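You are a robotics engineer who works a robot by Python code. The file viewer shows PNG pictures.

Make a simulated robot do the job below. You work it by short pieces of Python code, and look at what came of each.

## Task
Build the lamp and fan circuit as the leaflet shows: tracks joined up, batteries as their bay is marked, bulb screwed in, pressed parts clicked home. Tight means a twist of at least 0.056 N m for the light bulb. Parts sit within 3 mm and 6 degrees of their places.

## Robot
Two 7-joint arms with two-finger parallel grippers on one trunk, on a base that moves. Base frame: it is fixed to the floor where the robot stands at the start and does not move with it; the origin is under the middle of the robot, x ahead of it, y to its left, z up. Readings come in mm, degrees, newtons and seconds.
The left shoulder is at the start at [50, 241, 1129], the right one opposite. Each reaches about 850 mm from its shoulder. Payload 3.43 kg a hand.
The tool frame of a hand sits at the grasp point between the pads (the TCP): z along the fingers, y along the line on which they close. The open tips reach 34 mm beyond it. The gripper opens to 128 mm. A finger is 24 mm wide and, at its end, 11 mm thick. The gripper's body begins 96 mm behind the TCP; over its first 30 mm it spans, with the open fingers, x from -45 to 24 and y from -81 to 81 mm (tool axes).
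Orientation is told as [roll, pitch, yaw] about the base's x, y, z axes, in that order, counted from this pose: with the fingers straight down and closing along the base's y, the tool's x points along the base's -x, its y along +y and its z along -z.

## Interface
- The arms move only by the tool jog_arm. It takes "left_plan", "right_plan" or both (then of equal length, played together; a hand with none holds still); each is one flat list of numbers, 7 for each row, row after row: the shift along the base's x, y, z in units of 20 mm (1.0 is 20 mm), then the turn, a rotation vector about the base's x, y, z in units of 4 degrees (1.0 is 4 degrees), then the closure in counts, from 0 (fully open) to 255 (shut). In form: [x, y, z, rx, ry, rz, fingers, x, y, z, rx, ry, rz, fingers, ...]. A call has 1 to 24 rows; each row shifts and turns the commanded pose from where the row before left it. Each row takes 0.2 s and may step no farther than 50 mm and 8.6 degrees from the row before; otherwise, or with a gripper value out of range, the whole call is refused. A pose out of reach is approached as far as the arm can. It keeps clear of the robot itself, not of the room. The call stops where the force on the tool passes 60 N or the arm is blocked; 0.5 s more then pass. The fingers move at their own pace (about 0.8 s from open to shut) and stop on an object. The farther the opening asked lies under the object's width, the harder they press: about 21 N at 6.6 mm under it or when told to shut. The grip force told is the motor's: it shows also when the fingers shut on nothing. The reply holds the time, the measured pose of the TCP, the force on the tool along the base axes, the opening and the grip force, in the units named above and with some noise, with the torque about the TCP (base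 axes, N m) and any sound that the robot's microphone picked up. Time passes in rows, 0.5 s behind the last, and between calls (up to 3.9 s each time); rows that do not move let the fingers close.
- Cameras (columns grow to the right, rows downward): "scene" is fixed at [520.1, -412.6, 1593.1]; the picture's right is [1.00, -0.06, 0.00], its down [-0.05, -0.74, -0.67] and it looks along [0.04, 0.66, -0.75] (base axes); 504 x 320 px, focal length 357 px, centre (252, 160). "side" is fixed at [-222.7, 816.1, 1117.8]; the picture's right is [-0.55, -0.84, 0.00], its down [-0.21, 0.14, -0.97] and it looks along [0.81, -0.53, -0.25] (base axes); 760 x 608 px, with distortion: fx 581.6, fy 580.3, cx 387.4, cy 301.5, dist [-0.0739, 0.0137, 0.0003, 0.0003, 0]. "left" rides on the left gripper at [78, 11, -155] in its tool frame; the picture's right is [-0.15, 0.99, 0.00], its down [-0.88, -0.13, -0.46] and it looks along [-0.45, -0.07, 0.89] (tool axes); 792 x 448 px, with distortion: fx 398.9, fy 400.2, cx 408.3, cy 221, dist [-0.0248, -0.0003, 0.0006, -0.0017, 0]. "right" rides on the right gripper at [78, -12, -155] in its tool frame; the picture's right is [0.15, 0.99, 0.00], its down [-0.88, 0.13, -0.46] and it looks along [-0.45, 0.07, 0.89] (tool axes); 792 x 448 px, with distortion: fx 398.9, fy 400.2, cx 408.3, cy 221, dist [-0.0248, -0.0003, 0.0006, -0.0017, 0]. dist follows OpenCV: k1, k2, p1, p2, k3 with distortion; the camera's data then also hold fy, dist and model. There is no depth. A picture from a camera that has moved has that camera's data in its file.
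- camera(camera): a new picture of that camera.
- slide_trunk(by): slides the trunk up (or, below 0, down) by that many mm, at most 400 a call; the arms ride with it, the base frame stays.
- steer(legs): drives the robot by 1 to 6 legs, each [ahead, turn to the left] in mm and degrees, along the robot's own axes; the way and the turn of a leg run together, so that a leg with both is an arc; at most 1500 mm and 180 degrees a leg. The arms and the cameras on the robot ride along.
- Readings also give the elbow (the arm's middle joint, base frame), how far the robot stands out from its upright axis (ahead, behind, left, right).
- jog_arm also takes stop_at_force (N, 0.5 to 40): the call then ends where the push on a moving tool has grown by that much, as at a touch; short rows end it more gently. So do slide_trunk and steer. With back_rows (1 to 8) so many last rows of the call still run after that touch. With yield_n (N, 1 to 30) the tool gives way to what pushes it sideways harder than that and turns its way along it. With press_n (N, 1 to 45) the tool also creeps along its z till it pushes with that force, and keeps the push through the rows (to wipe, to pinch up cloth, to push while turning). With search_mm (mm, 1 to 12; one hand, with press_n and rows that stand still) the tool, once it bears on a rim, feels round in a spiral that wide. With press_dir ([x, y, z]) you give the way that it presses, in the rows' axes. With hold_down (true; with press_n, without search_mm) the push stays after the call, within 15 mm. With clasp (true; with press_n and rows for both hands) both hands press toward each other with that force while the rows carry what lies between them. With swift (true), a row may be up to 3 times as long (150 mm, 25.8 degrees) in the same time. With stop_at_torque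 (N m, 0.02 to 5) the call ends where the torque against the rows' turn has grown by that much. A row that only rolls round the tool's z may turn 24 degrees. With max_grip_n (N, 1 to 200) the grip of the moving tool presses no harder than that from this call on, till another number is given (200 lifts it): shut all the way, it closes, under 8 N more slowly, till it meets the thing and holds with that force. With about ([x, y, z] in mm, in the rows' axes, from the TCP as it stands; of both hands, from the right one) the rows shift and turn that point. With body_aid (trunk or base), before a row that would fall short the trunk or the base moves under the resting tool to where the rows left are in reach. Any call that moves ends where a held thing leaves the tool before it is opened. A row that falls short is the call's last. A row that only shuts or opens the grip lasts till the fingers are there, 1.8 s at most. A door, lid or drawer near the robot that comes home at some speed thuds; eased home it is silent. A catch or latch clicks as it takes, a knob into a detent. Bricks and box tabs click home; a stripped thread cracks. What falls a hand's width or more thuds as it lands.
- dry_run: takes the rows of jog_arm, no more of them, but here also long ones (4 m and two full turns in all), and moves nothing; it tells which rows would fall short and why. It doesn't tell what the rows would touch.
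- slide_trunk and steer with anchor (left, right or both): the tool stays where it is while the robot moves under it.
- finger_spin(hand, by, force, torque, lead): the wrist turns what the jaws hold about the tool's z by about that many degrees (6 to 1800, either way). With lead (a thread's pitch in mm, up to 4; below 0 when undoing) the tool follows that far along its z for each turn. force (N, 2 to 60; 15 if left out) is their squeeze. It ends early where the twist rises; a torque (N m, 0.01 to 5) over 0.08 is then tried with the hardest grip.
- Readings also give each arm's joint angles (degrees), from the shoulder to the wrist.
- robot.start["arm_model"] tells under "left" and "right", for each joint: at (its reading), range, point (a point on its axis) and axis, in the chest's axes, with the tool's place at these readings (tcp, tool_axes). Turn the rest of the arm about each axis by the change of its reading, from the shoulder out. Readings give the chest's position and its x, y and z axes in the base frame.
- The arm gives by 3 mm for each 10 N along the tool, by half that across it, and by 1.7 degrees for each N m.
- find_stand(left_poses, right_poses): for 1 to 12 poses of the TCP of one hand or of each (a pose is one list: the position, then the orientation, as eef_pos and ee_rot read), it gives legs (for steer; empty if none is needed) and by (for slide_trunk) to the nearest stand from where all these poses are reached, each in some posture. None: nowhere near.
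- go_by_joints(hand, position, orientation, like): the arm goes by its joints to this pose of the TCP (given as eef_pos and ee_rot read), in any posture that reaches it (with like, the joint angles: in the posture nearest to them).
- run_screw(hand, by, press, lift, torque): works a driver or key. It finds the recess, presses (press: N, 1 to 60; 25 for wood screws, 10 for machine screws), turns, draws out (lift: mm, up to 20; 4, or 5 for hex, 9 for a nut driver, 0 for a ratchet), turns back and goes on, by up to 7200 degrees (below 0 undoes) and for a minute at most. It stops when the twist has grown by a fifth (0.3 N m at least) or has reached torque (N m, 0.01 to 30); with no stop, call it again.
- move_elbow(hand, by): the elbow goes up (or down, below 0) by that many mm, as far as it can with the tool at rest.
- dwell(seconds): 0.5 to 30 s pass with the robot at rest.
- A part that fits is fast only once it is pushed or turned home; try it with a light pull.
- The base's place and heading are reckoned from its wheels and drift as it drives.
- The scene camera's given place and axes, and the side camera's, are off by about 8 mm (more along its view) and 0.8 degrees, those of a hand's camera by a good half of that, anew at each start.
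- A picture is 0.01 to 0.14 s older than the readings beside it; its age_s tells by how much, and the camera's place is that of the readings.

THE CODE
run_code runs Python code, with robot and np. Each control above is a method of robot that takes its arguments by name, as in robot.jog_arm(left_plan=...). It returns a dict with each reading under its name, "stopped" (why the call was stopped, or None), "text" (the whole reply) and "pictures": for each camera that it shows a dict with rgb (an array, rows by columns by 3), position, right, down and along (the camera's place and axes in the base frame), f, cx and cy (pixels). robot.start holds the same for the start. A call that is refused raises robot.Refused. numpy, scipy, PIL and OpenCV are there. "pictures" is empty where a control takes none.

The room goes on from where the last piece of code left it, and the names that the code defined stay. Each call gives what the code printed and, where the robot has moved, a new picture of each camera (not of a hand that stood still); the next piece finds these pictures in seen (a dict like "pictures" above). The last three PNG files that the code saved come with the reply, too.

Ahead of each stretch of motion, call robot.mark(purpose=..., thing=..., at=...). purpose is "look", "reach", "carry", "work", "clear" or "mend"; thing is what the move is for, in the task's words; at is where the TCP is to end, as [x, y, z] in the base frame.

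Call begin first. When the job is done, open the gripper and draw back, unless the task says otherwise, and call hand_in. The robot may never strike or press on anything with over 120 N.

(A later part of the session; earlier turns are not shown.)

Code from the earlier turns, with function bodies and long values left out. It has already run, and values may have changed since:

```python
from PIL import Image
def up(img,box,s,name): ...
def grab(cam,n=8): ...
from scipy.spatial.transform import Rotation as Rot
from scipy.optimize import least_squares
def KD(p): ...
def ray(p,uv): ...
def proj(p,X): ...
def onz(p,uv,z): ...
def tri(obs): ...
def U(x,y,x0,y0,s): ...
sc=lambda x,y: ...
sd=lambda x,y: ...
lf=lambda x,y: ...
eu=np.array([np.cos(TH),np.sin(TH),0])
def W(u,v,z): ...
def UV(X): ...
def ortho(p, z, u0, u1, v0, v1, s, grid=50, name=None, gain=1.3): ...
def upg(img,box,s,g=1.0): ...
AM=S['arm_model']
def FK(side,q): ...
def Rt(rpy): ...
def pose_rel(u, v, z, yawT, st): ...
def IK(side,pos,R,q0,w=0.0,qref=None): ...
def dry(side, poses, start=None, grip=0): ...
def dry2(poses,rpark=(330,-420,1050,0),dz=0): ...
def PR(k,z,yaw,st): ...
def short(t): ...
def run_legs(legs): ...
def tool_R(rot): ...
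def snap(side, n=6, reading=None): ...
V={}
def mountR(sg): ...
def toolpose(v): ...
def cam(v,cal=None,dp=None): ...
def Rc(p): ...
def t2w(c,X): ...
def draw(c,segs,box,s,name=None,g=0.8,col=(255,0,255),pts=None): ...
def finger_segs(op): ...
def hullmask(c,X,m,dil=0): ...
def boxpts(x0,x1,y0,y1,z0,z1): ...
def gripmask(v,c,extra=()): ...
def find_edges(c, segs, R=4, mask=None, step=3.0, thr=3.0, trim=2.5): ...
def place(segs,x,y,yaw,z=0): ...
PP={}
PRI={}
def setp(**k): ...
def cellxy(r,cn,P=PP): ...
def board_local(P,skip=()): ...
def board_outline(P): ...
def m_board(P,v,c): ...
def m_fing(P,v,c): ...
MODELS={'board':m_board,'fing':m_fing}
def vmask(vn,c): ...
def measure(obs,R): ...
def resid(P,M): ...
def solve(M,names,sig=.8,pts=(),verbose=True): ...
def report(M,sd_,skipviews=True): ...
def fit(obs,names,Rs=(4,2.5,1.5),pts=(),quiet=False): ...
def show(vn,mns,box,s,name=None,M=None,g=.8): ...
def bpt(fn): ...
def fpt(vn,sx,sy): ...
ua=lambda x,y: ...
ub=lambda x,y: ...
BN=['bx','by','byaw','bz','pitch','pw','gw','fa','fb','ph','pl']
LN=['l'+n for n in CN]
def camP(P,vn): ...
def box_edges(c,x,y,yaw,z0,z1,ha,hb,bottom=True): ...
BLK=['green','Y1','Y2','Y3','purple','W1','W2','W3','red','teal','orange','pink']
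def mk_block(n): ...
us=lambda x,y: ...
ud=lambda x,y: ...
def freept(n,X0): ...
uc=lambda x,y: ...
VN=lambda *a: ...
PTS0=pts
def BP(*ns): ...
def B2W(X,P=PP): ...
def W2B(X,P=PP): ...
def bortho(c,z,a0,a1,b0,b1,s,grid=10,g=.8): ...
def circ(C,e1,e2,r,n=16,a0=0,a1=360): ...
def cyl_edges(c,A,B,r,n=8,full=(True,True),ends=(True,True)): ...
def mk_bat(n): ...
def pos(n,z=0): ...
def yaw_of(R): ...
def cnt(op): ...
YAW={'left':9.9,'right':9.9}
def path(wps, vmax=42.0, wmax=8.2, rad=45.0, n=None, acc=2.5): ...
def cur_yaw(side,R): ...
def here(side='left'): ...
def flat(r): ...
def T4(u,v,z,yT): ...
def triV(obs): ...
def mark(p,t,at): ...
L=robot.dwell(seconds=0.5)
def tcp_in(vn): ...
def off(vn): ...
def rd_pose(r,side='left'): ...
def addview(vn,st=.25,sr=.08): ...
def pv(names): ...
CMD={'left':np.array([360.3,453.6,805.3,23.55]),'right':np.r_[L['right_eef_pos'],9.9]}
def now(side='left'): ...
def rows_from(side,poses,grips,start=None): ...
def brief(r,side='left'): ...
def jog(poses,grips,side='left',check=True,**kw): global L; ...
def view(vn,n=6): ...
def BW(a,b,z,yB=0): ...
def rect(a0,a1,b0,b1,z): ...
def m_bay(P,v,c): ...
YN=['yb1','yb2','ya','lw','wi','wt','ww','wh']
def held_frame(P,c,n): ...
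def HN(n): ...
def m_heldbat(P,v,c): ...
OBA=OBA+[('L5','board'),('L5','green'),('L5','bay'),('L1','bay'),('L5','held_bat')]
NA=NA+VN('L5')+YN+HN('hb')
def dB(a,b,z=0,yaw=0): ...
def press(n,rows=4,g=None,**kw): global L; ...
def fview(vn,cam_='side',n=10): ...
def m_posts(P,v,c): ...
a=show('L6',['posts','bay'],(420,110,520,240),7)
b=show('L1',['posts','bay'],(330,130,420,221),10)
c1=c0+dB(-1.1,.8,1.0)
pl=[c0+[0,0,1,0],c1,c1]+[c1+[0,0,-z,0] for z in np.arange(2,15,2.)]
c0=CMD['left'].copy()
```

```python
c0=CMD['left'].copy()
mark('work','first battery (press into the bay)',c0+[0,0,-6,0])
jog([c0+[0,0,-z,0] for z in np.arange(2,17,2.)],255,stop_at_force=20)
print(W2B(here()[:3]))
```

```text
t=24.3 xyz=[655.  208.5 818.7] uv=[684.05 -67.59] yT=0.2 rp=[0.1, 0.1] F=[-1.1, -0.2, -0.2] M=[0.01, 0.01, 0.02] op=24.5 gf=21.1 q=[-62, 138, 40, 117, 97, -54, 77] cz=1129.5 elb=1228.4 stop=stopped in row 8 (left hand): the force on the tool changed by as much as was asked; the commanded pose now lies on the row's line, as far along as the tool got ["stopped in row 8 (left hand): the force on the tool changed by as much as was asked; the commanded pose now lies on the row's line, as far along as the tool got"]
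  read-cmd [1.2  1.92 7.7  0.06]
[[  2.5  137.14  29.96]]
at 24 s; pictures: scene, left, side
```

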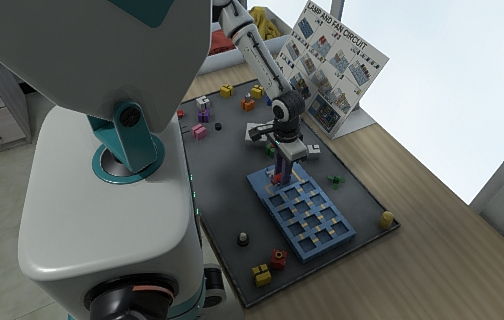

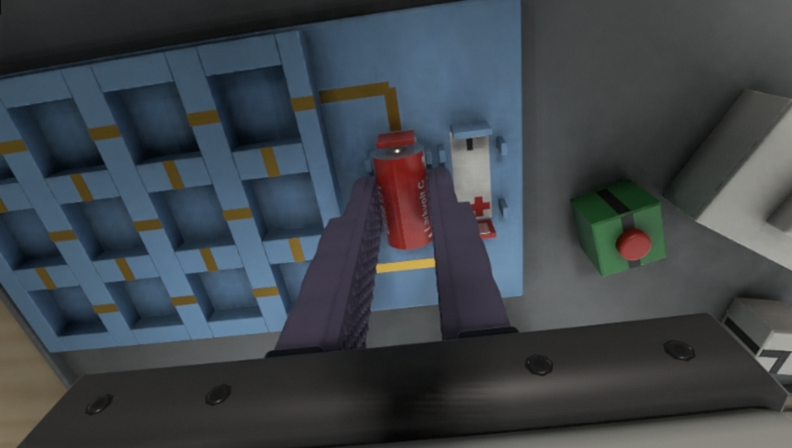

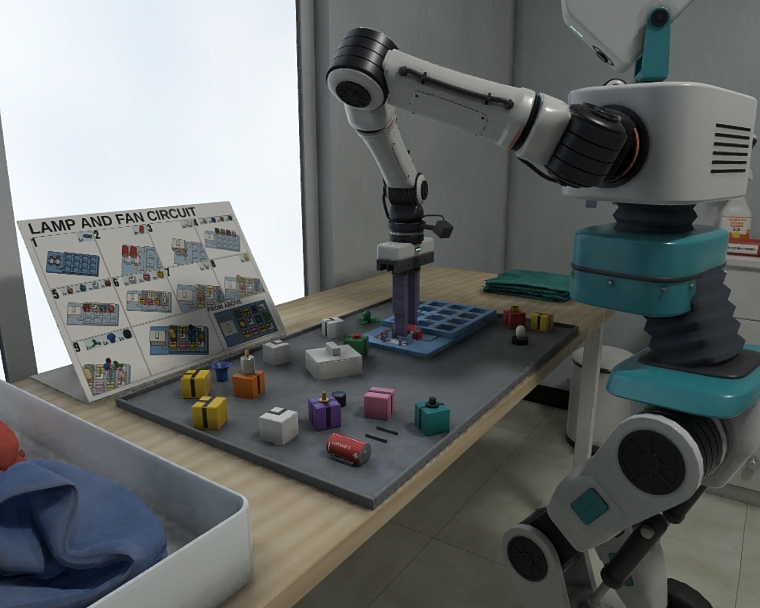

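```python
print([l for l in L['text'].split('\n') if not l.startswith('right')], L.keys())
CMD['left'][2]=818.5
CAL0={k:PP[k] for k in PP}
view('L9'); V['L9']['occ']=[t2w(camP(PP,'L9'),boxpts(-27,27,-13,13,17,44))]
setp(L9tx=(0,3),L9ty=(0,3),L9tz=(0,3),L9rz=(0,1))
fit([('L9','board')],VN('L9'),Rs=(5,3,1.5)); pv(VN('L9'))
PRI['hbz']=(31,2);fit([('L9','held_bat')],HN('hb'),Rs=(5,3,1.5))
print(W2B(held_frame(PP,camP(PP,'L9'),'hb')[0]),W2B(tcp_in('L9')[:3]))
show('L9',['bay','held_bat','posts'],(330,100,530,280),5,'a.png')
fview('S7'); cs=camP(PP,'S7'); c=camP(PP,'L9')
C,R=held_frame(PP,c,'hb'); d=R[:,0]*24
segs=np.vstack([cyl_edges(cs,C-d,C+d,12.7)])
a=draw(cs,segs,(378,310,428,350),13,g=.7); b=draw(cs,[],(378,310,428,350),13,g=.7)
Image.fromarray(np.hstack([a,b])).save('b.png')
```

```text
['time_s: 24.3', 'left_eef_pos: [655.0, 208.5, 818.7]', 'left_ee_rot: [0.1, 0.1, 23.5]', 'left_force: [-1.1, -0.2, -0.2]', 'left_moment: [0.01, 0.01, 0.02]', 'left_opening: 24.5', 'left_finger_force: 21.1', 'left_joint angles: [-61.9, 138.0, 39.7, 116.8, 96.9, -54.3, 77.0]', 'left_elbow: [492.3, 392.6, 1228.4]', "left joints allow a turn about the tool's z of: [250.0, -90.0]", 'trunk travel left (down, up): [-301.0, 100.0]', 'robot x, y, heading: [305.9, -84.8, 9.9]', 'stands out: [443.0, 280.0, 512.0, 609.0]', 'chest position: [304.3, -85.4, 1129.5]', 'chest axes: [[0.9851, 0.172, 0.0002], [-0.172, 0.9851, 0.0001], [-0.0001, -0.0001, 1.0]]', "stopped in row 8 (left hand): the force on the tool changed by as much as was asked; the commanded pose now lies on the row's line, as far along as the tool got"] dict_keys(['stopped', 'text', 'time_s', 'left_eef_pos', 'left_ee_rot', 'left_force', 'left_moment', 'left_opening', 'left_finger_force', 'left_joint angles', 'left_elbow', 'right_eef_pos',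 'right_ee_rot', 'right_force', 'right_moment', 'right_opening', 'right_finger_force', 'right_joint angles', 'right_elbow', "left joints allow a turn about the tool's z of", 'trunk travel left (down, up)', 'robot x, y, heading', 'stands out', 'chest position', 'chest axes', 'stopped in row 8 (left hand)', 'pictures'])

L9/board:n1290,m0.15
L9tx=-1.18 L9ty=-0.65 L9tz=0.94 L9rx=-0.07 L9ry=-0.02 L9rz=0.15
hbx=-1.77(0.33) hby=-0.74(0.10) hbz=33.84(0.70) hbrx=0.00(0.01) hbry=-1.11(0.54) hbrz=-0.73(0.28)
L9/held_bat:n90,m0.35
[[  2.87 136.31  -2.94]] [[  1.17 137.01  30.9 ]]
at 24 s; pictures: a.png, b.png
```

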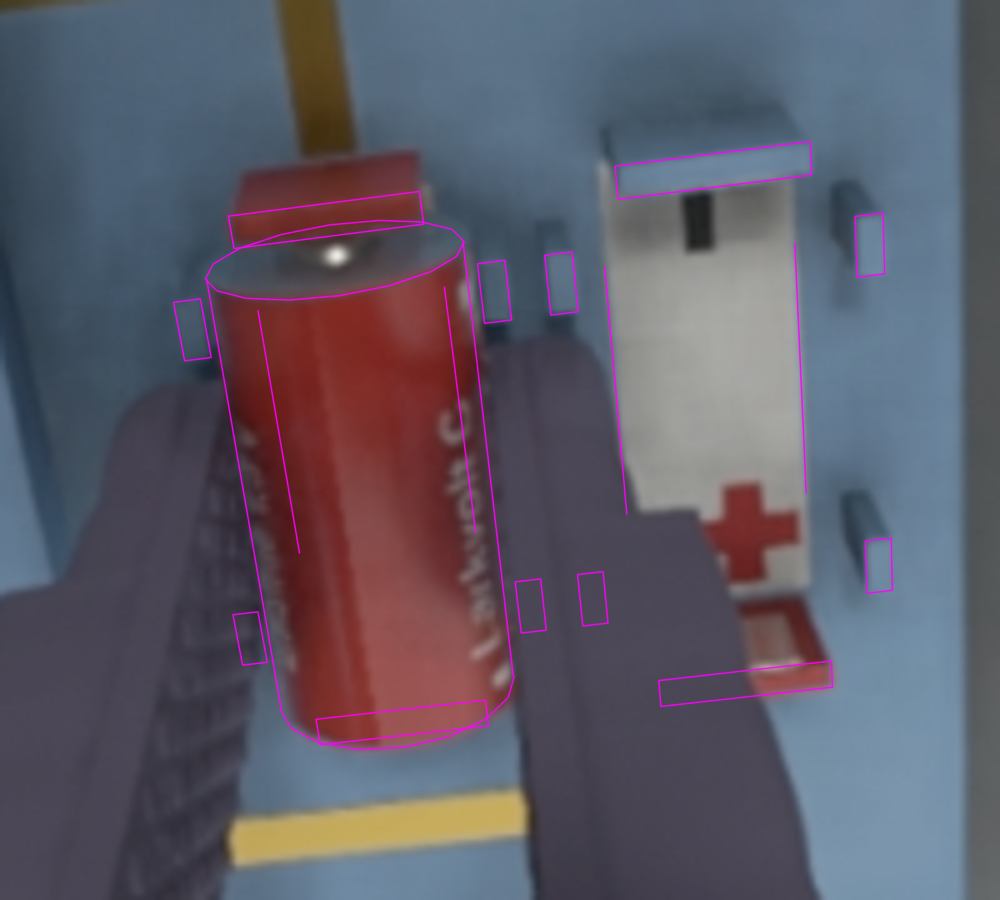

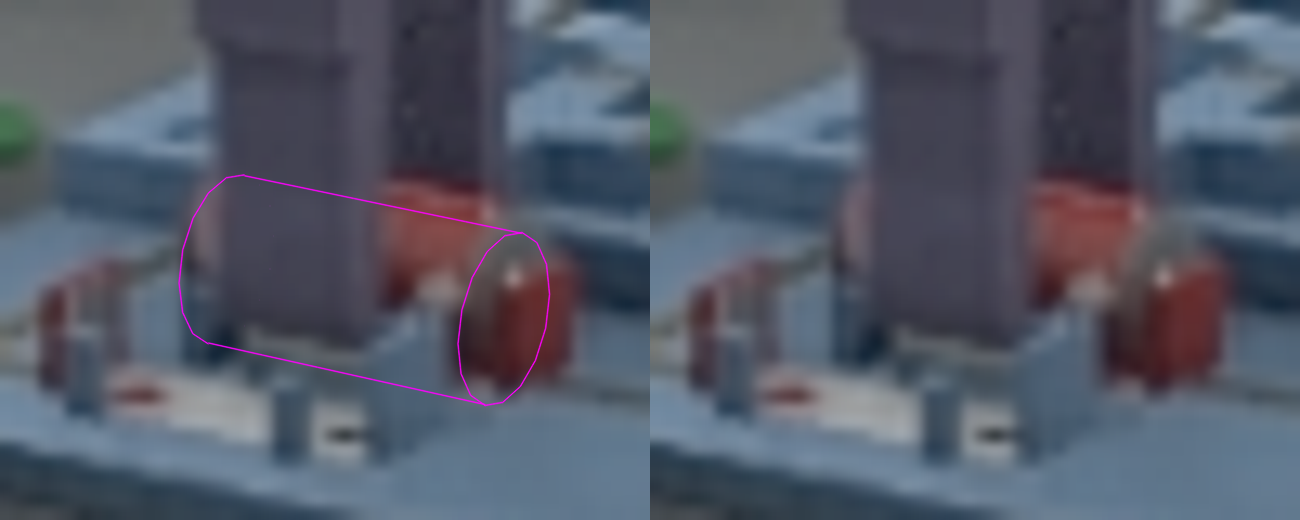

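```python
CMD['left'][2]=819.0
c0=CMD['left'].copy()
mark('work','first battery (light pull to check)',c0+[0,0,2,0])
jog([c0+[0,0,z,0] for z in (.7,1.4,2.1,2.8,2.8,2.8)],255,stop_at_force=3)
print(L.get('left_mean force'),W2B(here()[:3]))
```

```text
t=25.7 xyz=[653.1 208.1 821.2] uv=[682.15 -67.2 ] yT=0.2 rp=[0.1, 0.1] F=[-0.4, 0.2, -1.5] M=[-0.01, 0.01, 0.02] op=24.5 gf=20.7 q=[-62, 138, 40, 117, 97, -54, 77] cz=1129.7 elb=1230.1 stop=None []
  read-cmd [-0.7   1.52 -0.6   0.06]
[-0.46, -0.24, -0.38] [[  0.6  137.53  32.46]]
at 26 s; pictures: scene, side
```

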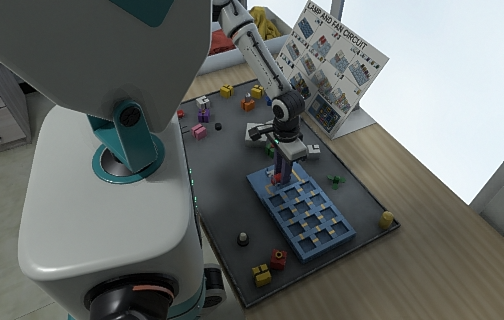

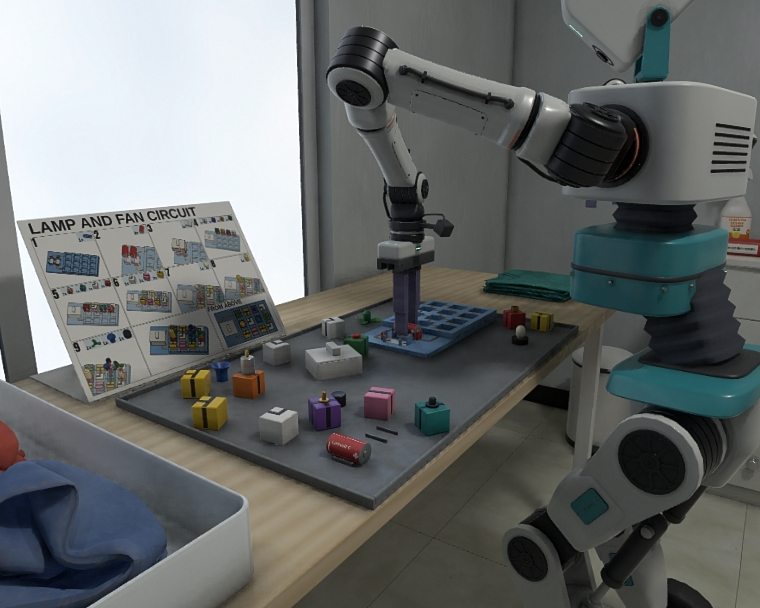

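```python
fview('S10',n=16); cs=camP(PP,'S10')
A,l=PP['fa'],PP['pl']
segs=[B2W([[-A,l,z-PP['bz']],[A,l,z-PP['bz']]]) for z in(776.5,767)]+[B2W([[-A,l,z-PP['bz']],[-A,110,z-PP['bz']]]) for z in(776.5,767)]
a=draw(cs,segs,(395,335,445,365),15,g=.7); b=draw(cs,[],(395,335,445,365),15,g=.7)
C=pos('bat1',0); d=np.array([np.cos(np.radians(23.4)),np.sin(np.radians(23.4)),0]); e=np.array([-d[1],d[0],0])
segs=[np.array([C-d*17+e*s*14,C+d*17+e*s*14])+[0,0,767] for s in(-1,1)]
c2=draw(cs,segs,(358,418,408,448),15,g=.7); d2=draw(cs,[],(358,418,408,448),15,g=.7)
Image.fromarray(np.vstack([np.hstack([a,b]),np.hstack([c2,d2])])).save('a.png')
view('L10'); setp(L10tx=(0,3),L10ty=(0,3),L10tz=(0,3),L10rz=(0,1)); V['L10']['occ']=[t2w(camP(PP,'L10'),boxpts(-27,27,-13,13,17,44))]
fit([('L10','board')],VN('L10'),Rs=(3,1.5))
ims=[np.array(upg(V[k]['rgb'],(360,125,450,260),4.2,.7)) for k in('L5','L8','L9','L10')]
Image.fromarray(np.hstack(ims)).save('b.png'); pv(VN('L10'))
for k in('L4','L5','L8','L9','L10'):
    im=V[k]['f32']; g_=im[140:160,388:408].sum(2); w=np.clip(g_-0.6*g_.max(),0,None); yy,xx=np.mgrid[140:160,388:408]
    red=(im[:,:,0]-im[:,:,2])[235:256,403:413].mean(1)
    print(k,(w*xx).sum()/w.sum(),(w*yy).sum()/w.sum(),235+np.interp(-.5*(red[2]+red[-2]),-red[8:],np.arange(8,21)))
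```

```text
L10/board:n1287,m0.15
L10tx=0.06 L10ty=-0.91 L10tz=0.37 L10rx=-0.06 L10ry=-0.02 L10rz=0.16
L4 396.06367771139685 149.51388714991154 247.45839824398192
L5 396.9399578490479 149.5153644031788 250.04377181156403
L8 396.93040412636554 149.5119371085606 255.0
L9 396.8789128476297 150.6333449682627 249.20747814358816
L10 396.87984332810646 150.6437287126373 249.22660334305564
at 26 s; pictures: a.png, b.png
```

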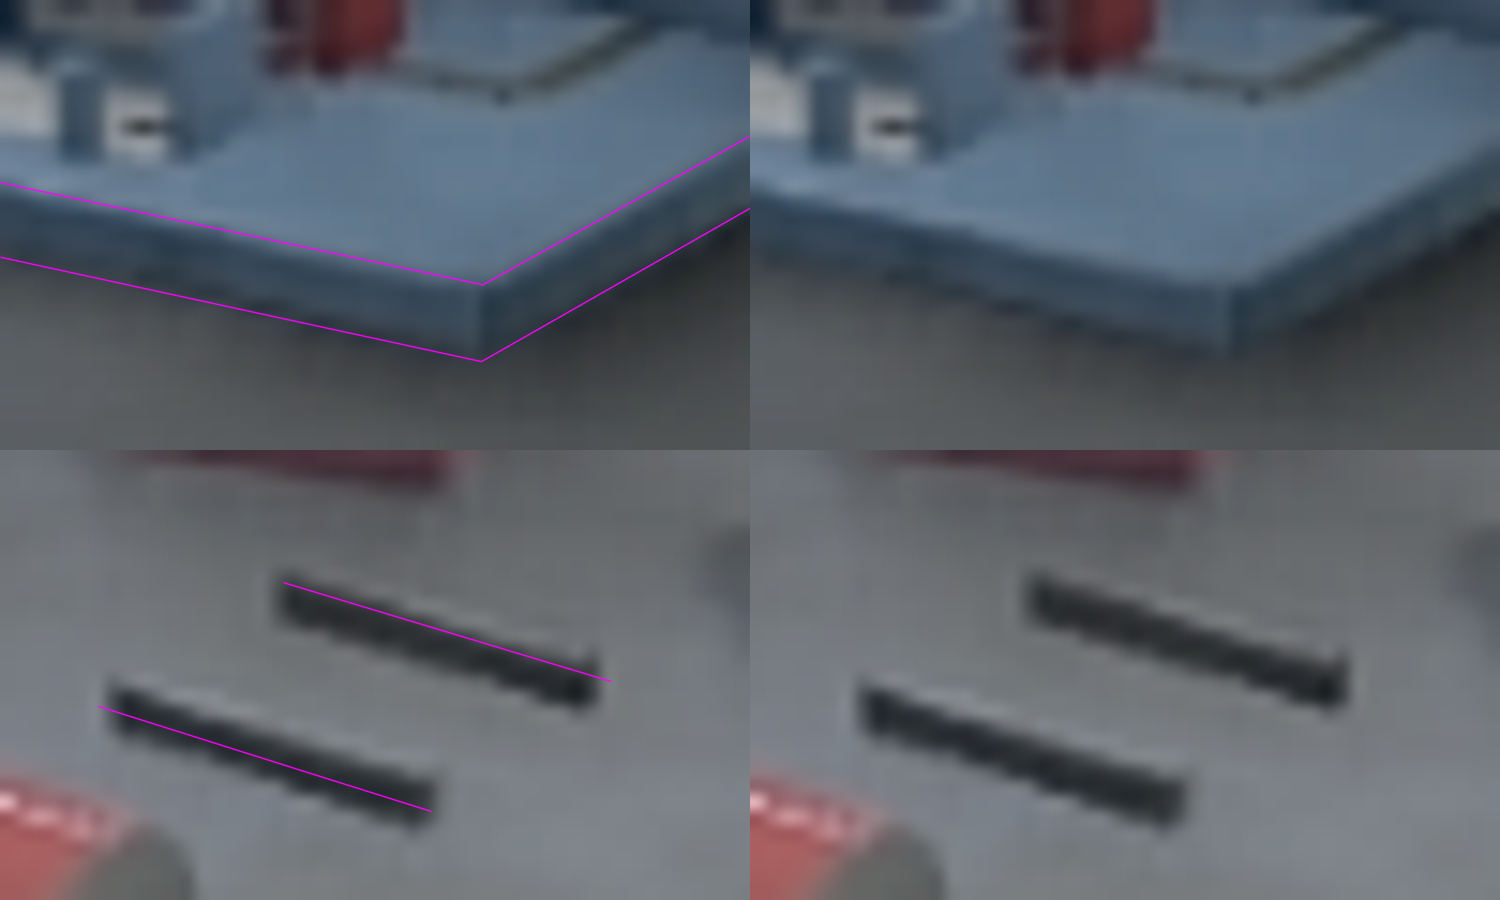

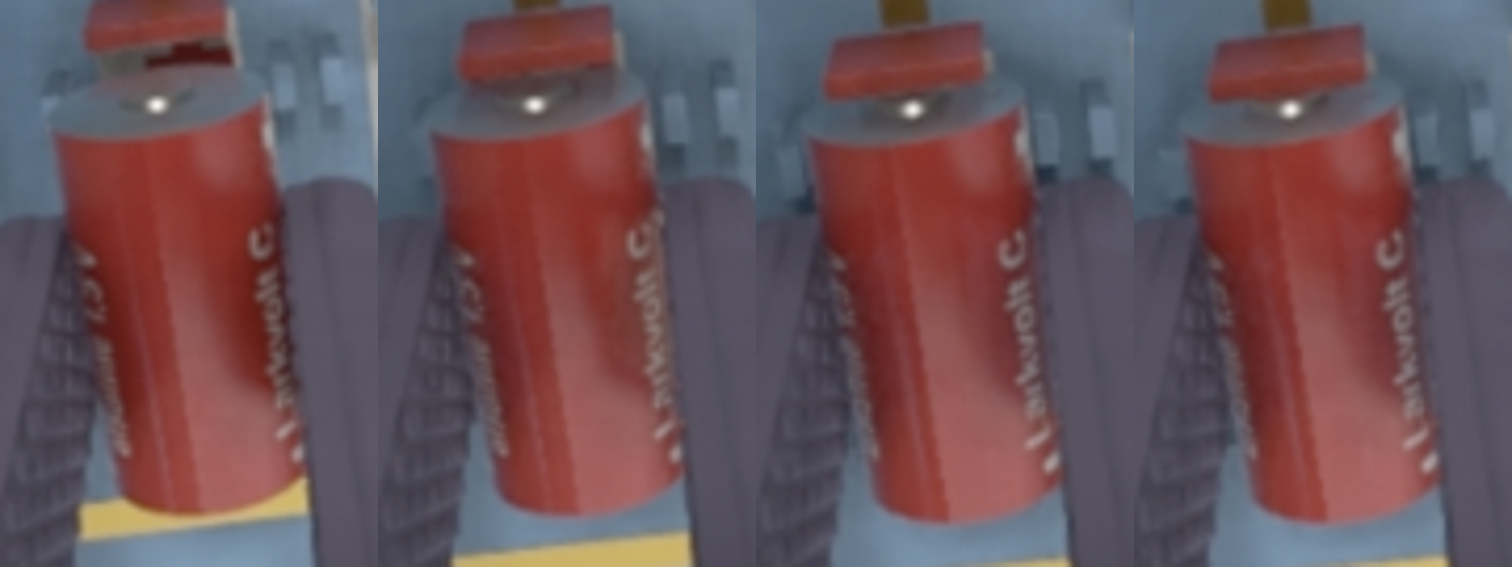

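```python
def dryp(poses,start=None): return short(robot.dry_run(left_plan=flat(rows_from('left',np.array(poses),[0]*len(poses),start)))['text'])
c0=CMD['left'].copy(); up_=c0+[0,0,65,0]
b2=np.r_[pos('bat2',870),113.5]
print('direct A4',dryp([up_,BW(50,-75,870)]))
print('via bat2',dryp([up_,T4(630,140,885,45),b2,b2-[0,0,50,0],b2,T4(630,140,885,0),BW(0,172,870,-90),BW(50,-75,870)]))
q0=np.array(L['left_joint angles'])
Rch=np.array(L['chest axes']).T; pch=np.array(L['chest position'])
def ik_w(pose,qi): return IK('left',Rch.T@(pose[:3]-pch),Rch.T@Rt([0,0,pose[3]]),np.array(qi,float))
def fk_w(q):
    t,T,p,_=FK('left',q); return Rch@t+pch,Rch@T,p@Rch.T+pch
qa,_,_=ik_w(up_,q0); print(qa)
# swivel families at bat2 and at the bay
def family(pose,qi,j=0,vals=range(-60,171,15)):
    out=[];q=np.array(qi,float)
    lo=np.array(AM['left']['range'])[:,0];hi=np.array(AM['left']['range'])[:,1]
    P_=Rch.T@(pose[:3]-pch);R_=Rch.T@Rt([0,0,pose[3]])
    for val in vals:
        def f(q):
            t,T,_,_=FK('left',q); return np.r_[t-P_,Rot.from_matrix(T@R_.T).as_rotvec()*300,(q[j]-val)*3]
        r=least_squares(f,np.clip(q,lo+1,hi-1),bounds=(lo,hi),max_nfev=60)
        if r.cost<1: q=r.x; print('   ',q.round().astype(int),'elbow',UV(fk_w(q)[2][3]).round())
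print('bat2');family(b2,[-30,135,-10,117,115,-38,75],0,range(-45,100,15))
print('bay');family(BW(0,172,850,-90),[20,60,-30,117,80,-100,-20],0,range(0,171,20))
```

```text
direct A4 row 2 (row 2: joint 1, 2 at its end (1 is at the shoulder); short by 130.0 mm and 0.0 degrees; another posture of the arm reaches the last pose
via bat2 ok
[-52.09 135.96  42.06 118.85 105.98 -61.6   72.94]
bat2
    [  0 142 -74 116 159 -28  45] elbow [ 404.  225. 1361.]
    [ 15 139 -76 116 135 -35  64] elbow [ 350.  250. 1343.]
    [ 30 136 -79 116 120 -44  75] elbow [ 304.  270. 1313.]
    [ 45 134 -82 116 109 -55  81] elbow [ 267.  286. 1275.]
    [ 60 133 -86 116 101 -65  85] elbow [ 240.  297. 1230.]
    [ 75 133 -90 116  94 -75  86] elbow [ 221.  302. 1180.]
    [ 90 133 -95 116  88 -86  86] elbow [ 213.  303. 1128.]
bay
    [  40   50  -38  120   68 -112  -25] elbow [546. 214. 980.]
    [ 60  60 -63 120  77 -97 -20] elbow [ 560.  240. 1051.]
    [ 80  62 -87 120  83 -87 -19] elbow [ 567.  245. 1102.]
    [ 100   61 -110  120   88  -77  -18] elbow [ 573.  240. 1152.]
    [ 120   54 -135  120   96  -64  -18] elbow [ 578.  218. 1215.]
at 26 s; pictures: scene, side
```

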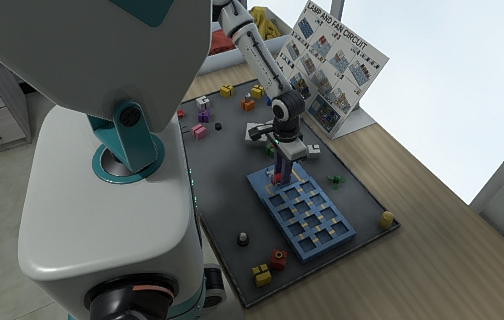

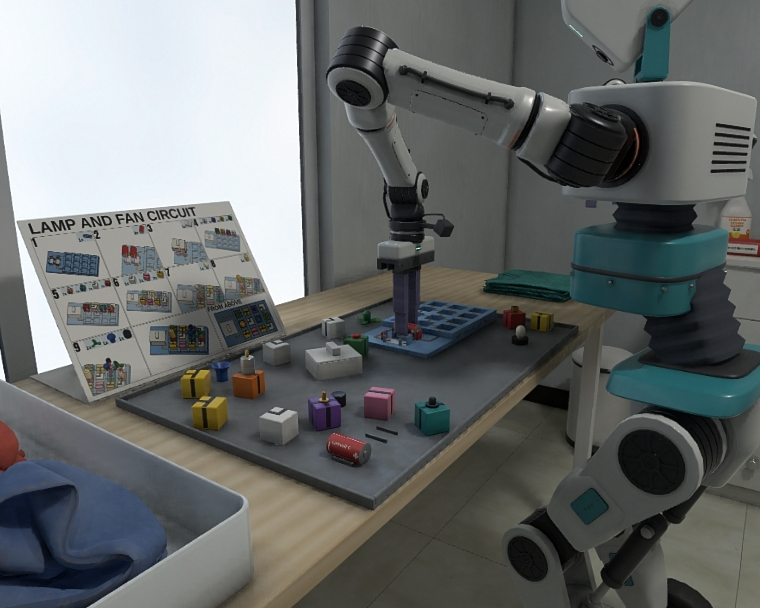

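```python
up_=CMD['left']+[0,0,85,0]; qa,_,_=ik_w(up_,[-50,136,42,119,106,-62,73])
b2=np.r_[pos('bat2',866),113.5]
qb,e,_=ik_w(b2,[80,133,-91,116,92,-78,86]); print(qa,qb,e)
qb=np.array([75,133,-90,116,94,-75,86.])
for t in np.linspace(0,1,11):
    p,R,pp=fk_w(qa+(qb-qa)*t); print(round(t,1),UV(p+R[:,2]*34).round(),'tilt',np.degrees(np.arccos(-R[2,2])).round(),'elbow',UV(pp[3]).round())
```

```text
[-49.99 135.04  43.71 118.81 108.26 -64.57  71.9 ] [ 66.48 132.78 -88.67 115.93  97.71 -68.74  85.47] 0.0007059102739039419
code42:7: RuntimeWarning: invalid value encountered in arccos
  p,R,pp=fk_w(qa+(qb-qa)*t); print(round(t,1),UV(p+R[:,2]*34).round(),'tilt',np.degrees(np.arccos(-R[2,2])).round(),'elbow',UV(pp[3]).round())
0.0 [682. -69. 873.] tilt nan elbow [ 579.  185. 1266.]
0.1 [714.   4. 895.] tilt 9.0 elbow [ 547.  196. 1298.]
0.2 [731.  80. 925.] tilt 16.0 elbow [ 509.  209. 1323.]
0.3 [732. 154. 955.] tilt 21.0 elbow [ 466.  223. 1338.]
0.4 [716. 224. 979.] tilt 24.0 elbow [ 421.  238. 1343.]
0.5 [685. 284. 991.] tilt 25.0 elbow [ 376.  253. 1338.]
0.6 [646. 332. 987.] tilt 23.0 elbow [ 333.  267. 1323.]
0.7 [604. 363. 967.] tilt 20.0 elbow [ 295.  279. 1298.]
0.8 [564. 376. 933.] tilt 15.0 elbow [ 262.  289. 1265.]
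0.9 [533. 370. 888.] tilt 8.0 elbow [ 237.  297. 1225.]
1.0 [513. 346. 838.] tilt 1.0 elbow [ 221.  302. 1181.]
at 26 s; pictures: none, as the robot has not moved
```

```python
c0=CMD['left'].copy(); c1=c0+[0,0,-2.2,0]
mark('carry','first battery (set down)',c1)
pl=path([c1,c1+[0,0,87,0]],vmax=30,acc=2)
jog(np.vstack([c1,c1,c1,pl]),[255,255,cnt(30)]+[cnt(30) if p[2]<850 else cnt(62) for p in pl])
b2=np.r_[pos('bat2',858),113.5]
mark('reach','second battery',b2)
L=robot.go_by_joints(hand='left',position=flat(b2[:3]),orientation=[0,0,113.5],like=[75,133,-90,116,94,-75,86])
CMD['left']=b2.copy(); YAW['left']=113.5; brief(L); print(here()-b2)
view('L11'); show('L11',['bat2','teal','W1','purple','fing'],(150,0,700,330),2.6,'a.png')
```

```text
t=28.1 xyz=[654.8 206.5 908.9] uv=[683.08 -69.34] yT=0.1 rp=[-0.1, 0.0] F=[0.1, 0.4, -0.2] M=[-0.01, 0.01, 0.03] op=61.8 gf=0.0 q=[-50, 135, 44, 119, 109, -65, 72] cz=1129.7 elb=1265.9 stop=None []
  read-cmd [ 1.   -0.08  2.3  -0.04]
t=32.7 xyz=[331.6 516.5 858.2] uv=[508.86 343.21] yT=90.2 rp=[0.0, 0.0] F=[-1.0, 0.4, 0.1] M=[-0.03, 0.02, -0.02] op=61.8 gf=0.1 q=[72, 132, -92, 116, 95, -71, 86] cz=1129.1 elb=1186.9 stop=None []
[-0.61 -0.25  0.2  -0.  ]
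at 33 s; pictures: scene, left, side, a.png
```

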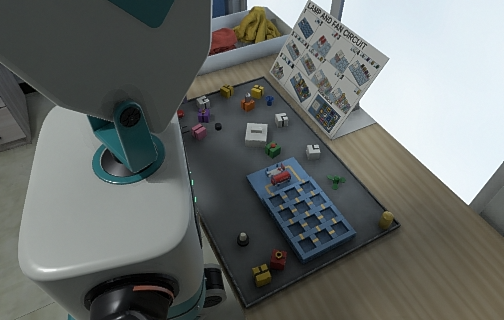

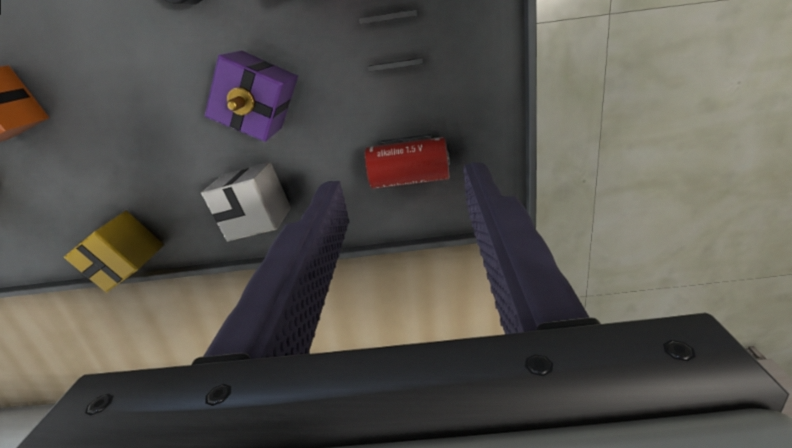

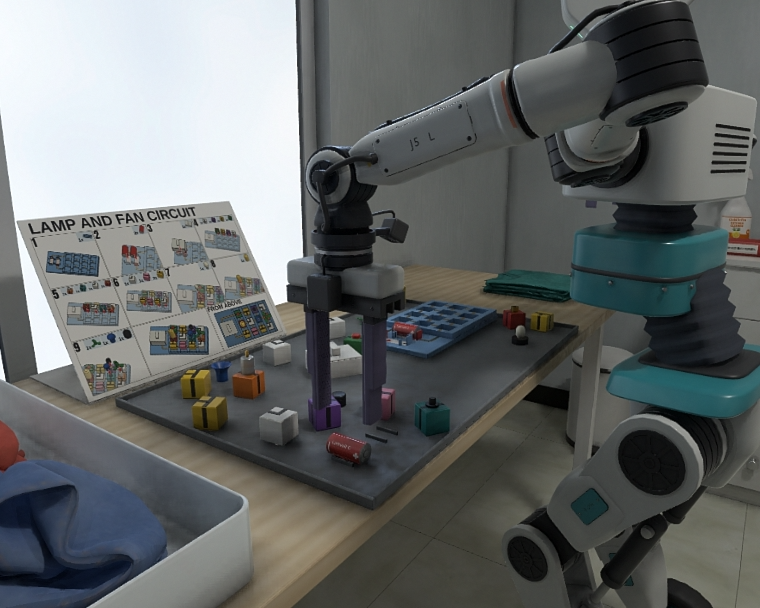

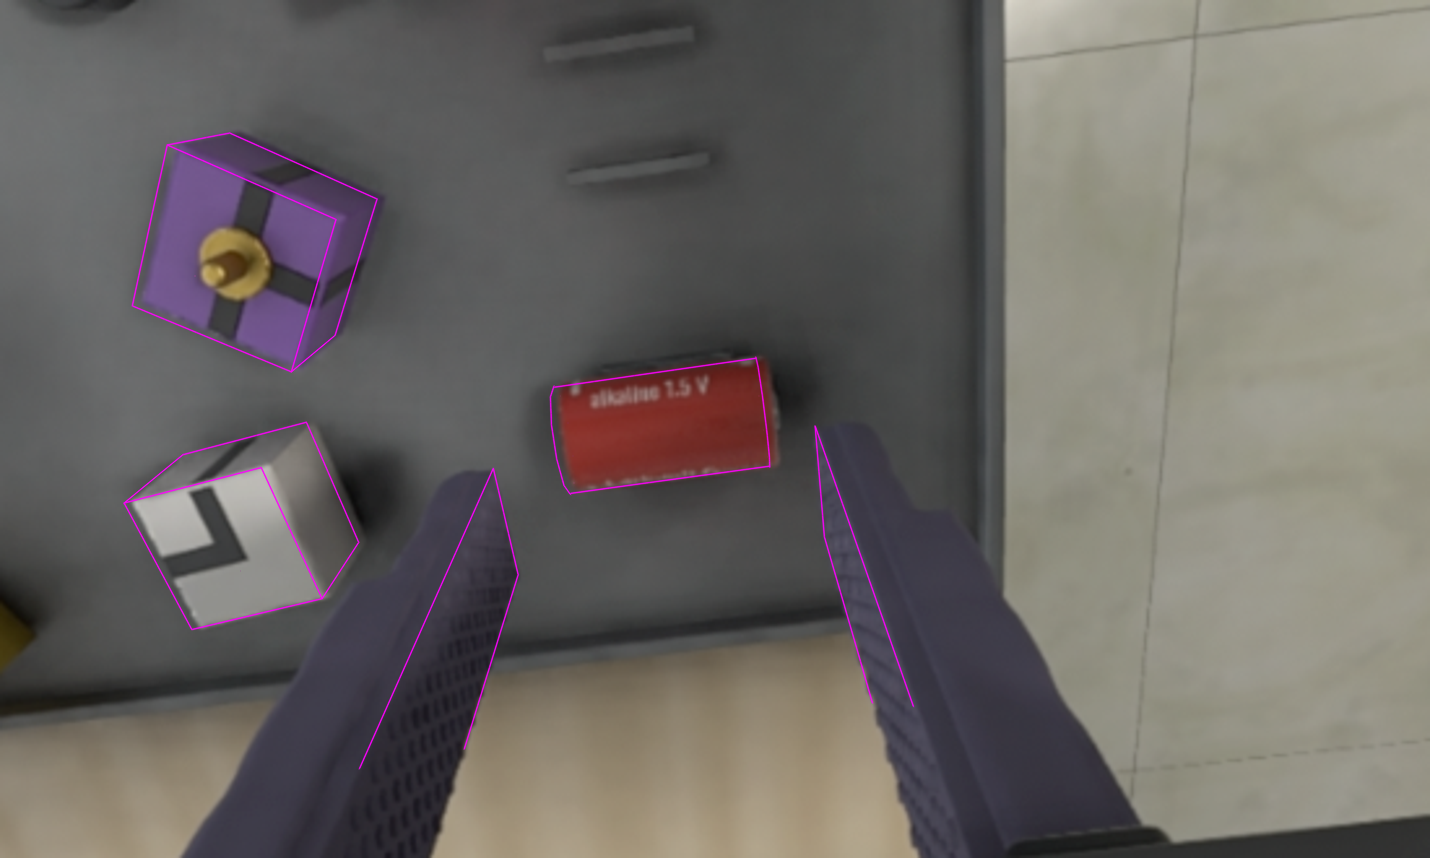

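```python
TYPE={'green':'I','pink':'I','teal':'I','orange':'I','Y1':'T','Y2':'T','Y3':'T','purple':'T','W1':'L','W2':'L','W3':'L','red':'L'}
ARMS={'I':(0,180),'T':(0,90,-90),'L':(0,90)}
R0T={'green':11,'teal':10.5,'orange':12,'purple':8.5,'red':11}
setp(rr=(1.5,.7),tw=(2.8,.5),bs=(34,.3),bh=(32,2),tz=(766,2))
_E=[]
for ax in range(3):
    o=[i for i in range(3) if i!=ax]
    for s1 in(-1,1):
        for s2 in(-1,1):
            n1=np.zeros(3);n2=np.zeros(3);d=np.zeros(3);n1[o[0]]=s1;n2[o[1]]=s2;d[ax]=1;_E.append((d,n1,n2))
_D,_N1,_N2=[np.array(x) for x in zip(*_E)]
def block_local(P,e,n,top_only=False):
    # block frame: origin at the top centre; e = camera in that frame
    r=P['rr'];h=np.array([P['bs']/2-r,P['bs']/2-r,P['bh']/2-r]); C=np.array([0,0,-P['bh']/2])
    mid=C+(_N1+_N2)*h; w=e-mid; f1=(w*_N1).sum(1)-r; f2=(w*_N2).sum(1)-r
    nn=np.cross(_D,w); nn/=np.linalg.norm(nn,axis=1)[:,None]; nn*=np.sign((nn*(_N1+_N2)).sum(1))[:,None]
    ok=((f1>0)!=(f2>0))
    if top_only: ok&=(_N1[:,2]>-.5)&(_N2[:,2]>-.5)
    Lh=(_D*h).sum(1)[:,None]*np.where(ok,1,1e-5)[:,None]
    S_=[np.stack([mid+r*nn-_D*Lh,mid+r*nn+_D*Lh],1)]
    r0=R0T.get(n,3.5)
    for a in ARMS[TYPE[n]]:
        S_.append(place([([r0,s*P['tw'],0],[15,s*P['tw'],0]) for s in(-1,1)],0,0,a))
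    return np.vstack(S_)
def rigid(S_,C,R): return (S_.reshape(-1,3)@R.T+C).reshape(-1,2,3)
def Rz(a): a=np.radians(a); return np.array([[np.cos(a),-np.sin(a),0],[np.sin(a),np.cos(a),0],[0,0,1]])
def mk_block(n):
    def m(P,v,c):
        C=np.array([P[n+'_x'],P[n+'_y'],P['tz']+P['bh']]);R=Rz(P[n+'_a'])
        return rigid(block_local(P,R.T@(c['position']-C),n),C,R)
    m.trim=1.5; return m
for n in BLK: MODELS[n]=mk_block(n)
setp(bzc=(12.5,1.5))
X=W(547,224,0); setp(pink_x=(X[0],10),pink_y=(X[1],10))
addview('L11',3,.1)
fit([('L11',n) for n in('bat2','W1','purple','Y2')],VN('L11'),Rs=(5,3,1.5))
OBA=[o for o in OBA if o!=('L5','held_bat')]+[('L11',n) for n in('bat2','W1','purple','Y2','fing')]+[('L5','W2'),('L5','posts'),('L1','posts')]
NA=[n for n in NA if n not in HN('hb')]+VN('L11')+['rr','tw','phh']
M=fit(OBA,NA,Rs=(2.5,1.5),pts=PTS0[11:],quiet=True)
pv(LN+VN('L1','L2','L3','L5','L11')+['bs','bh','tz','rr','tw','br','bl','bzc','fgap']+BN+YN+['phh'])
print(' '.join(f'{vn}/{mn}:{np.median(abs(r)):.2f}' for (vn,mn,_),r in zip(M,resid(PP,M)) if vn[0]=='L'))
show('L11',['bat2','teal','W1','purple','Y2'],(50,30,480,300),3.5,'a.png')
```

```text
L11/bat2:n68,m0.33 L11/W1:n78,m0.47 L11/purple:n97,m0.34 L11/Y2:n98,m0.19
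ltx=1.07 lty=3.11 ltz=0.31 lrx=0.38 lry=0.18 lrz=-0.51 L1tx=0.03 L1ty=0.25 L1tz=0.04 L1rx=0.05 L1ry=0.02 L1rz=0.11 L2tx=0.30 L2ty=-0.34 L2tz=0.09 L2rx=-0.05 L2ry=-0.02 L2rz=-0.05 L3tx=-0.31 L3ty=0.07 L3tz=-0.27 L3rx=0.02 L3ry=-0.02 L3rz=-0.03 L5tx=0.01 L5ty=0.02 L5tz=0.04 L5rx=-0.12 L5ry=-0.00 L5rz=-0.06 L11tx=1.27 L11ty=1.09 L11tz=0.05 L11rx=-0.01 L11ry=-0.01 L11rz=-0.00 bs=34.08 bh=32.26 tz=767.18 rr=1.03 tw=2.94 br=12.70 bl=47.98 bzc=11.08 fgap=0.51 bx=706.80 by=81.45 byaw=23.29 bz=788.99 pitch=49.96 pw=35.17 gw=5.91 fa=79.97 fb=102.93 ph=11.88 pl=199.40 yb1=136.78 yb2=172.84 ya=-0.00 lw=9.73 wi=25.55 wt=3.14 ww=9.00 wh=16.14 phh=12.84
L1/board:0.10 L1/fing:0.11 L1/green:0.28 L1/W3:0.18 L1/Y1:0.10 L1/orange:0.23 L1/red:0.29 L1/Y3:0.22 L0/Y2:0.12 L0/W1:0.12 L0/purple:0.14 L0/teal:0.12 L2/bat1:0.28 L2/bat2:0.31 L2/teal:0.18 L2/W1:0.17 L2/purple:0.15 L2/fing:0.30 L0/bat1:0.20 L0/bat2:0.21 L3/teal:0.17 L3/bat2:0.36 L5/board:0.14 L5/green:0.18 L5/bay:0.19 L1/bay:0.18 L11/bat2:0.21 L11/W1:0.16 L11/purple:0.20 L11/Y2:0.15 L11/fing:0.38 L5/W2:0.16 L5/posts:0.23 L1/posts:0.12
at 33 s; pictures: a.png
```

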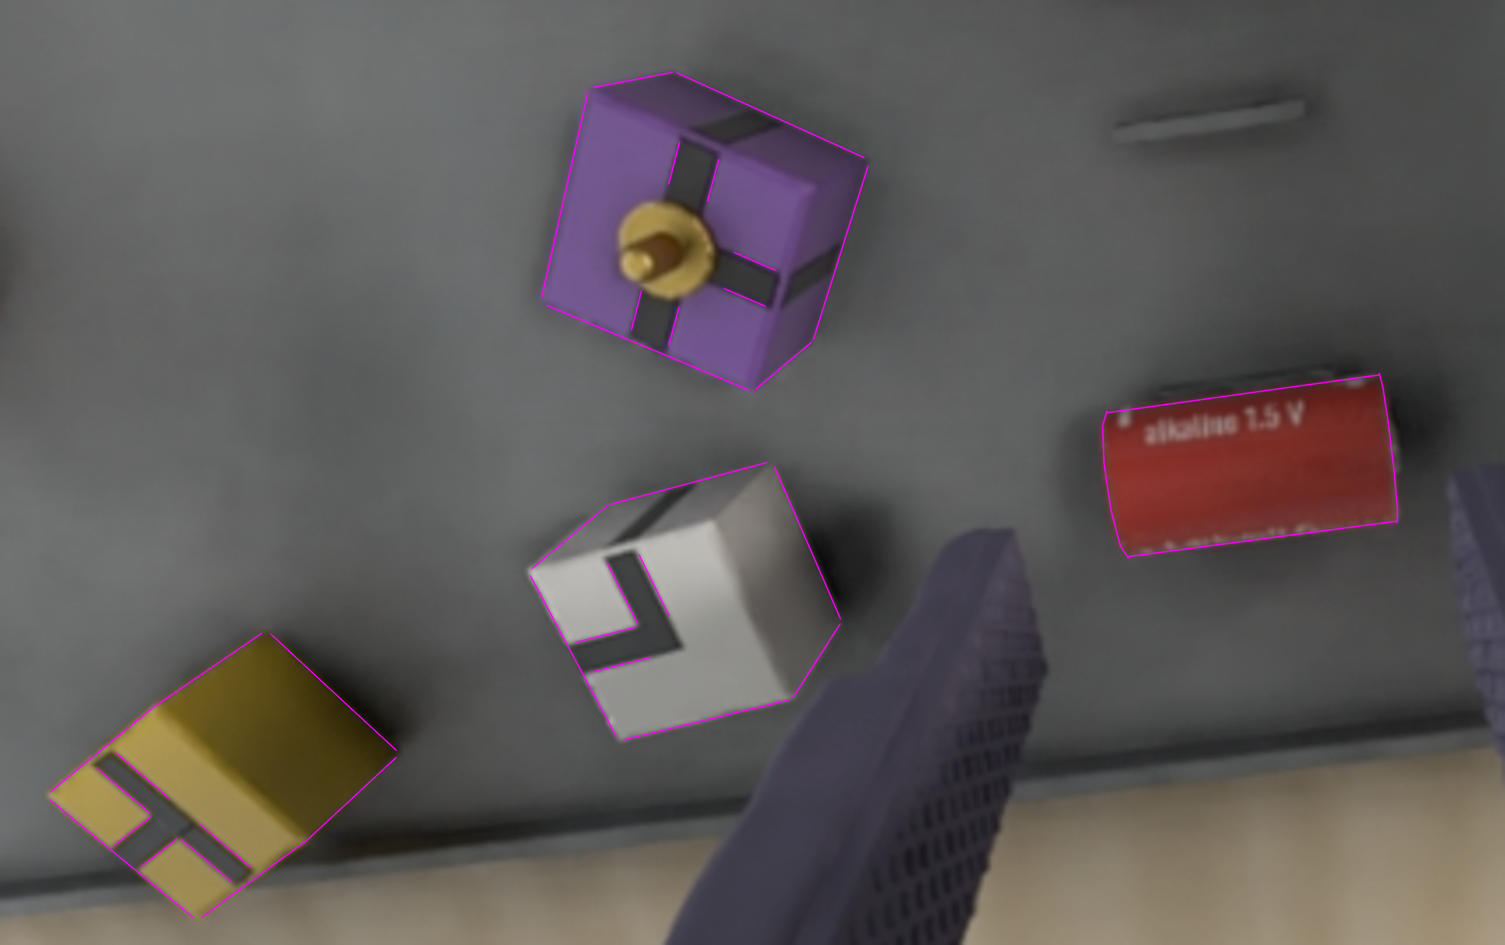

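```python
def aim(vn,target):
    # commanded pose that brings the TCP to target, going by the view vn (taken at the present commanded pose)
    return CMD['left']+(np.array(target,float)-tcp_in(vn))
tg=np.r_[pos('bat2',817.9)-0.3*eu,PP['bat2_a']+90]
g=aim('L11',tg); print(g,tcp_in('L11'))
pl=path([CMD['left'],g],vmax=15)
mark('reach','second battery',g)
jog(np.vstack([pl,g,g]),[cnt(62)]*(len(pl)+1)+[255])
view('L12'); addview('L12',3,.1); V['L12']['occ']=[]
fit([('L12',n) for n in('W1','purple','Y2')],VN('L12'),Rs=(5,3,1.5)); print(tcp_in('L12')-tg)
setp(hbx=(0,2),hby=(0,2),hbz=(39.5,.7),hbrx=(0,.01),hbry=(0,1),hbrz=(90,2))
fit([('L12','held_bat')],HN('hb'),Rs=(3,1.5))
show('L12',['held_bat','fing'],(300,100,520,260),5,'a.png')
```

```text
[330.88 515.71 817.65 113.78] [332.87 517.59 858.25 113.5 ]
t=35.0 xyz=[331.2 514.9 817.7] uv=[507.86 341.9 ] yT=90.6 rp=[-0.1, 0.0] F=[0.3, 0.5, -0.3] M=[0.0, -0.03, -0.02] op=48.7 gf=20.9 q=[71, 130, -99, 114, 92, -64, 88] cz=1129.1 elb=1184.1 stop=None []
  read-cmd [ 0.32 -0.81  0.05  0.12]

L12/W1:n112,m0.29 L12/purple:n123,m0.14 L12/Y2:n118,m0.12
[ 0.03  0.26 -0.31  0.06]
hbx=0.33(0.20) hby=-0.37(0.18) hbz=38.72(0.48) hbrx=-0.00(0.01) hbry=-0.00(0.88) hbrz=89.81(0.45)
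L12/held_bat:n78,m0.24
at 35 s; pictures: scene, left, side, a.png
```

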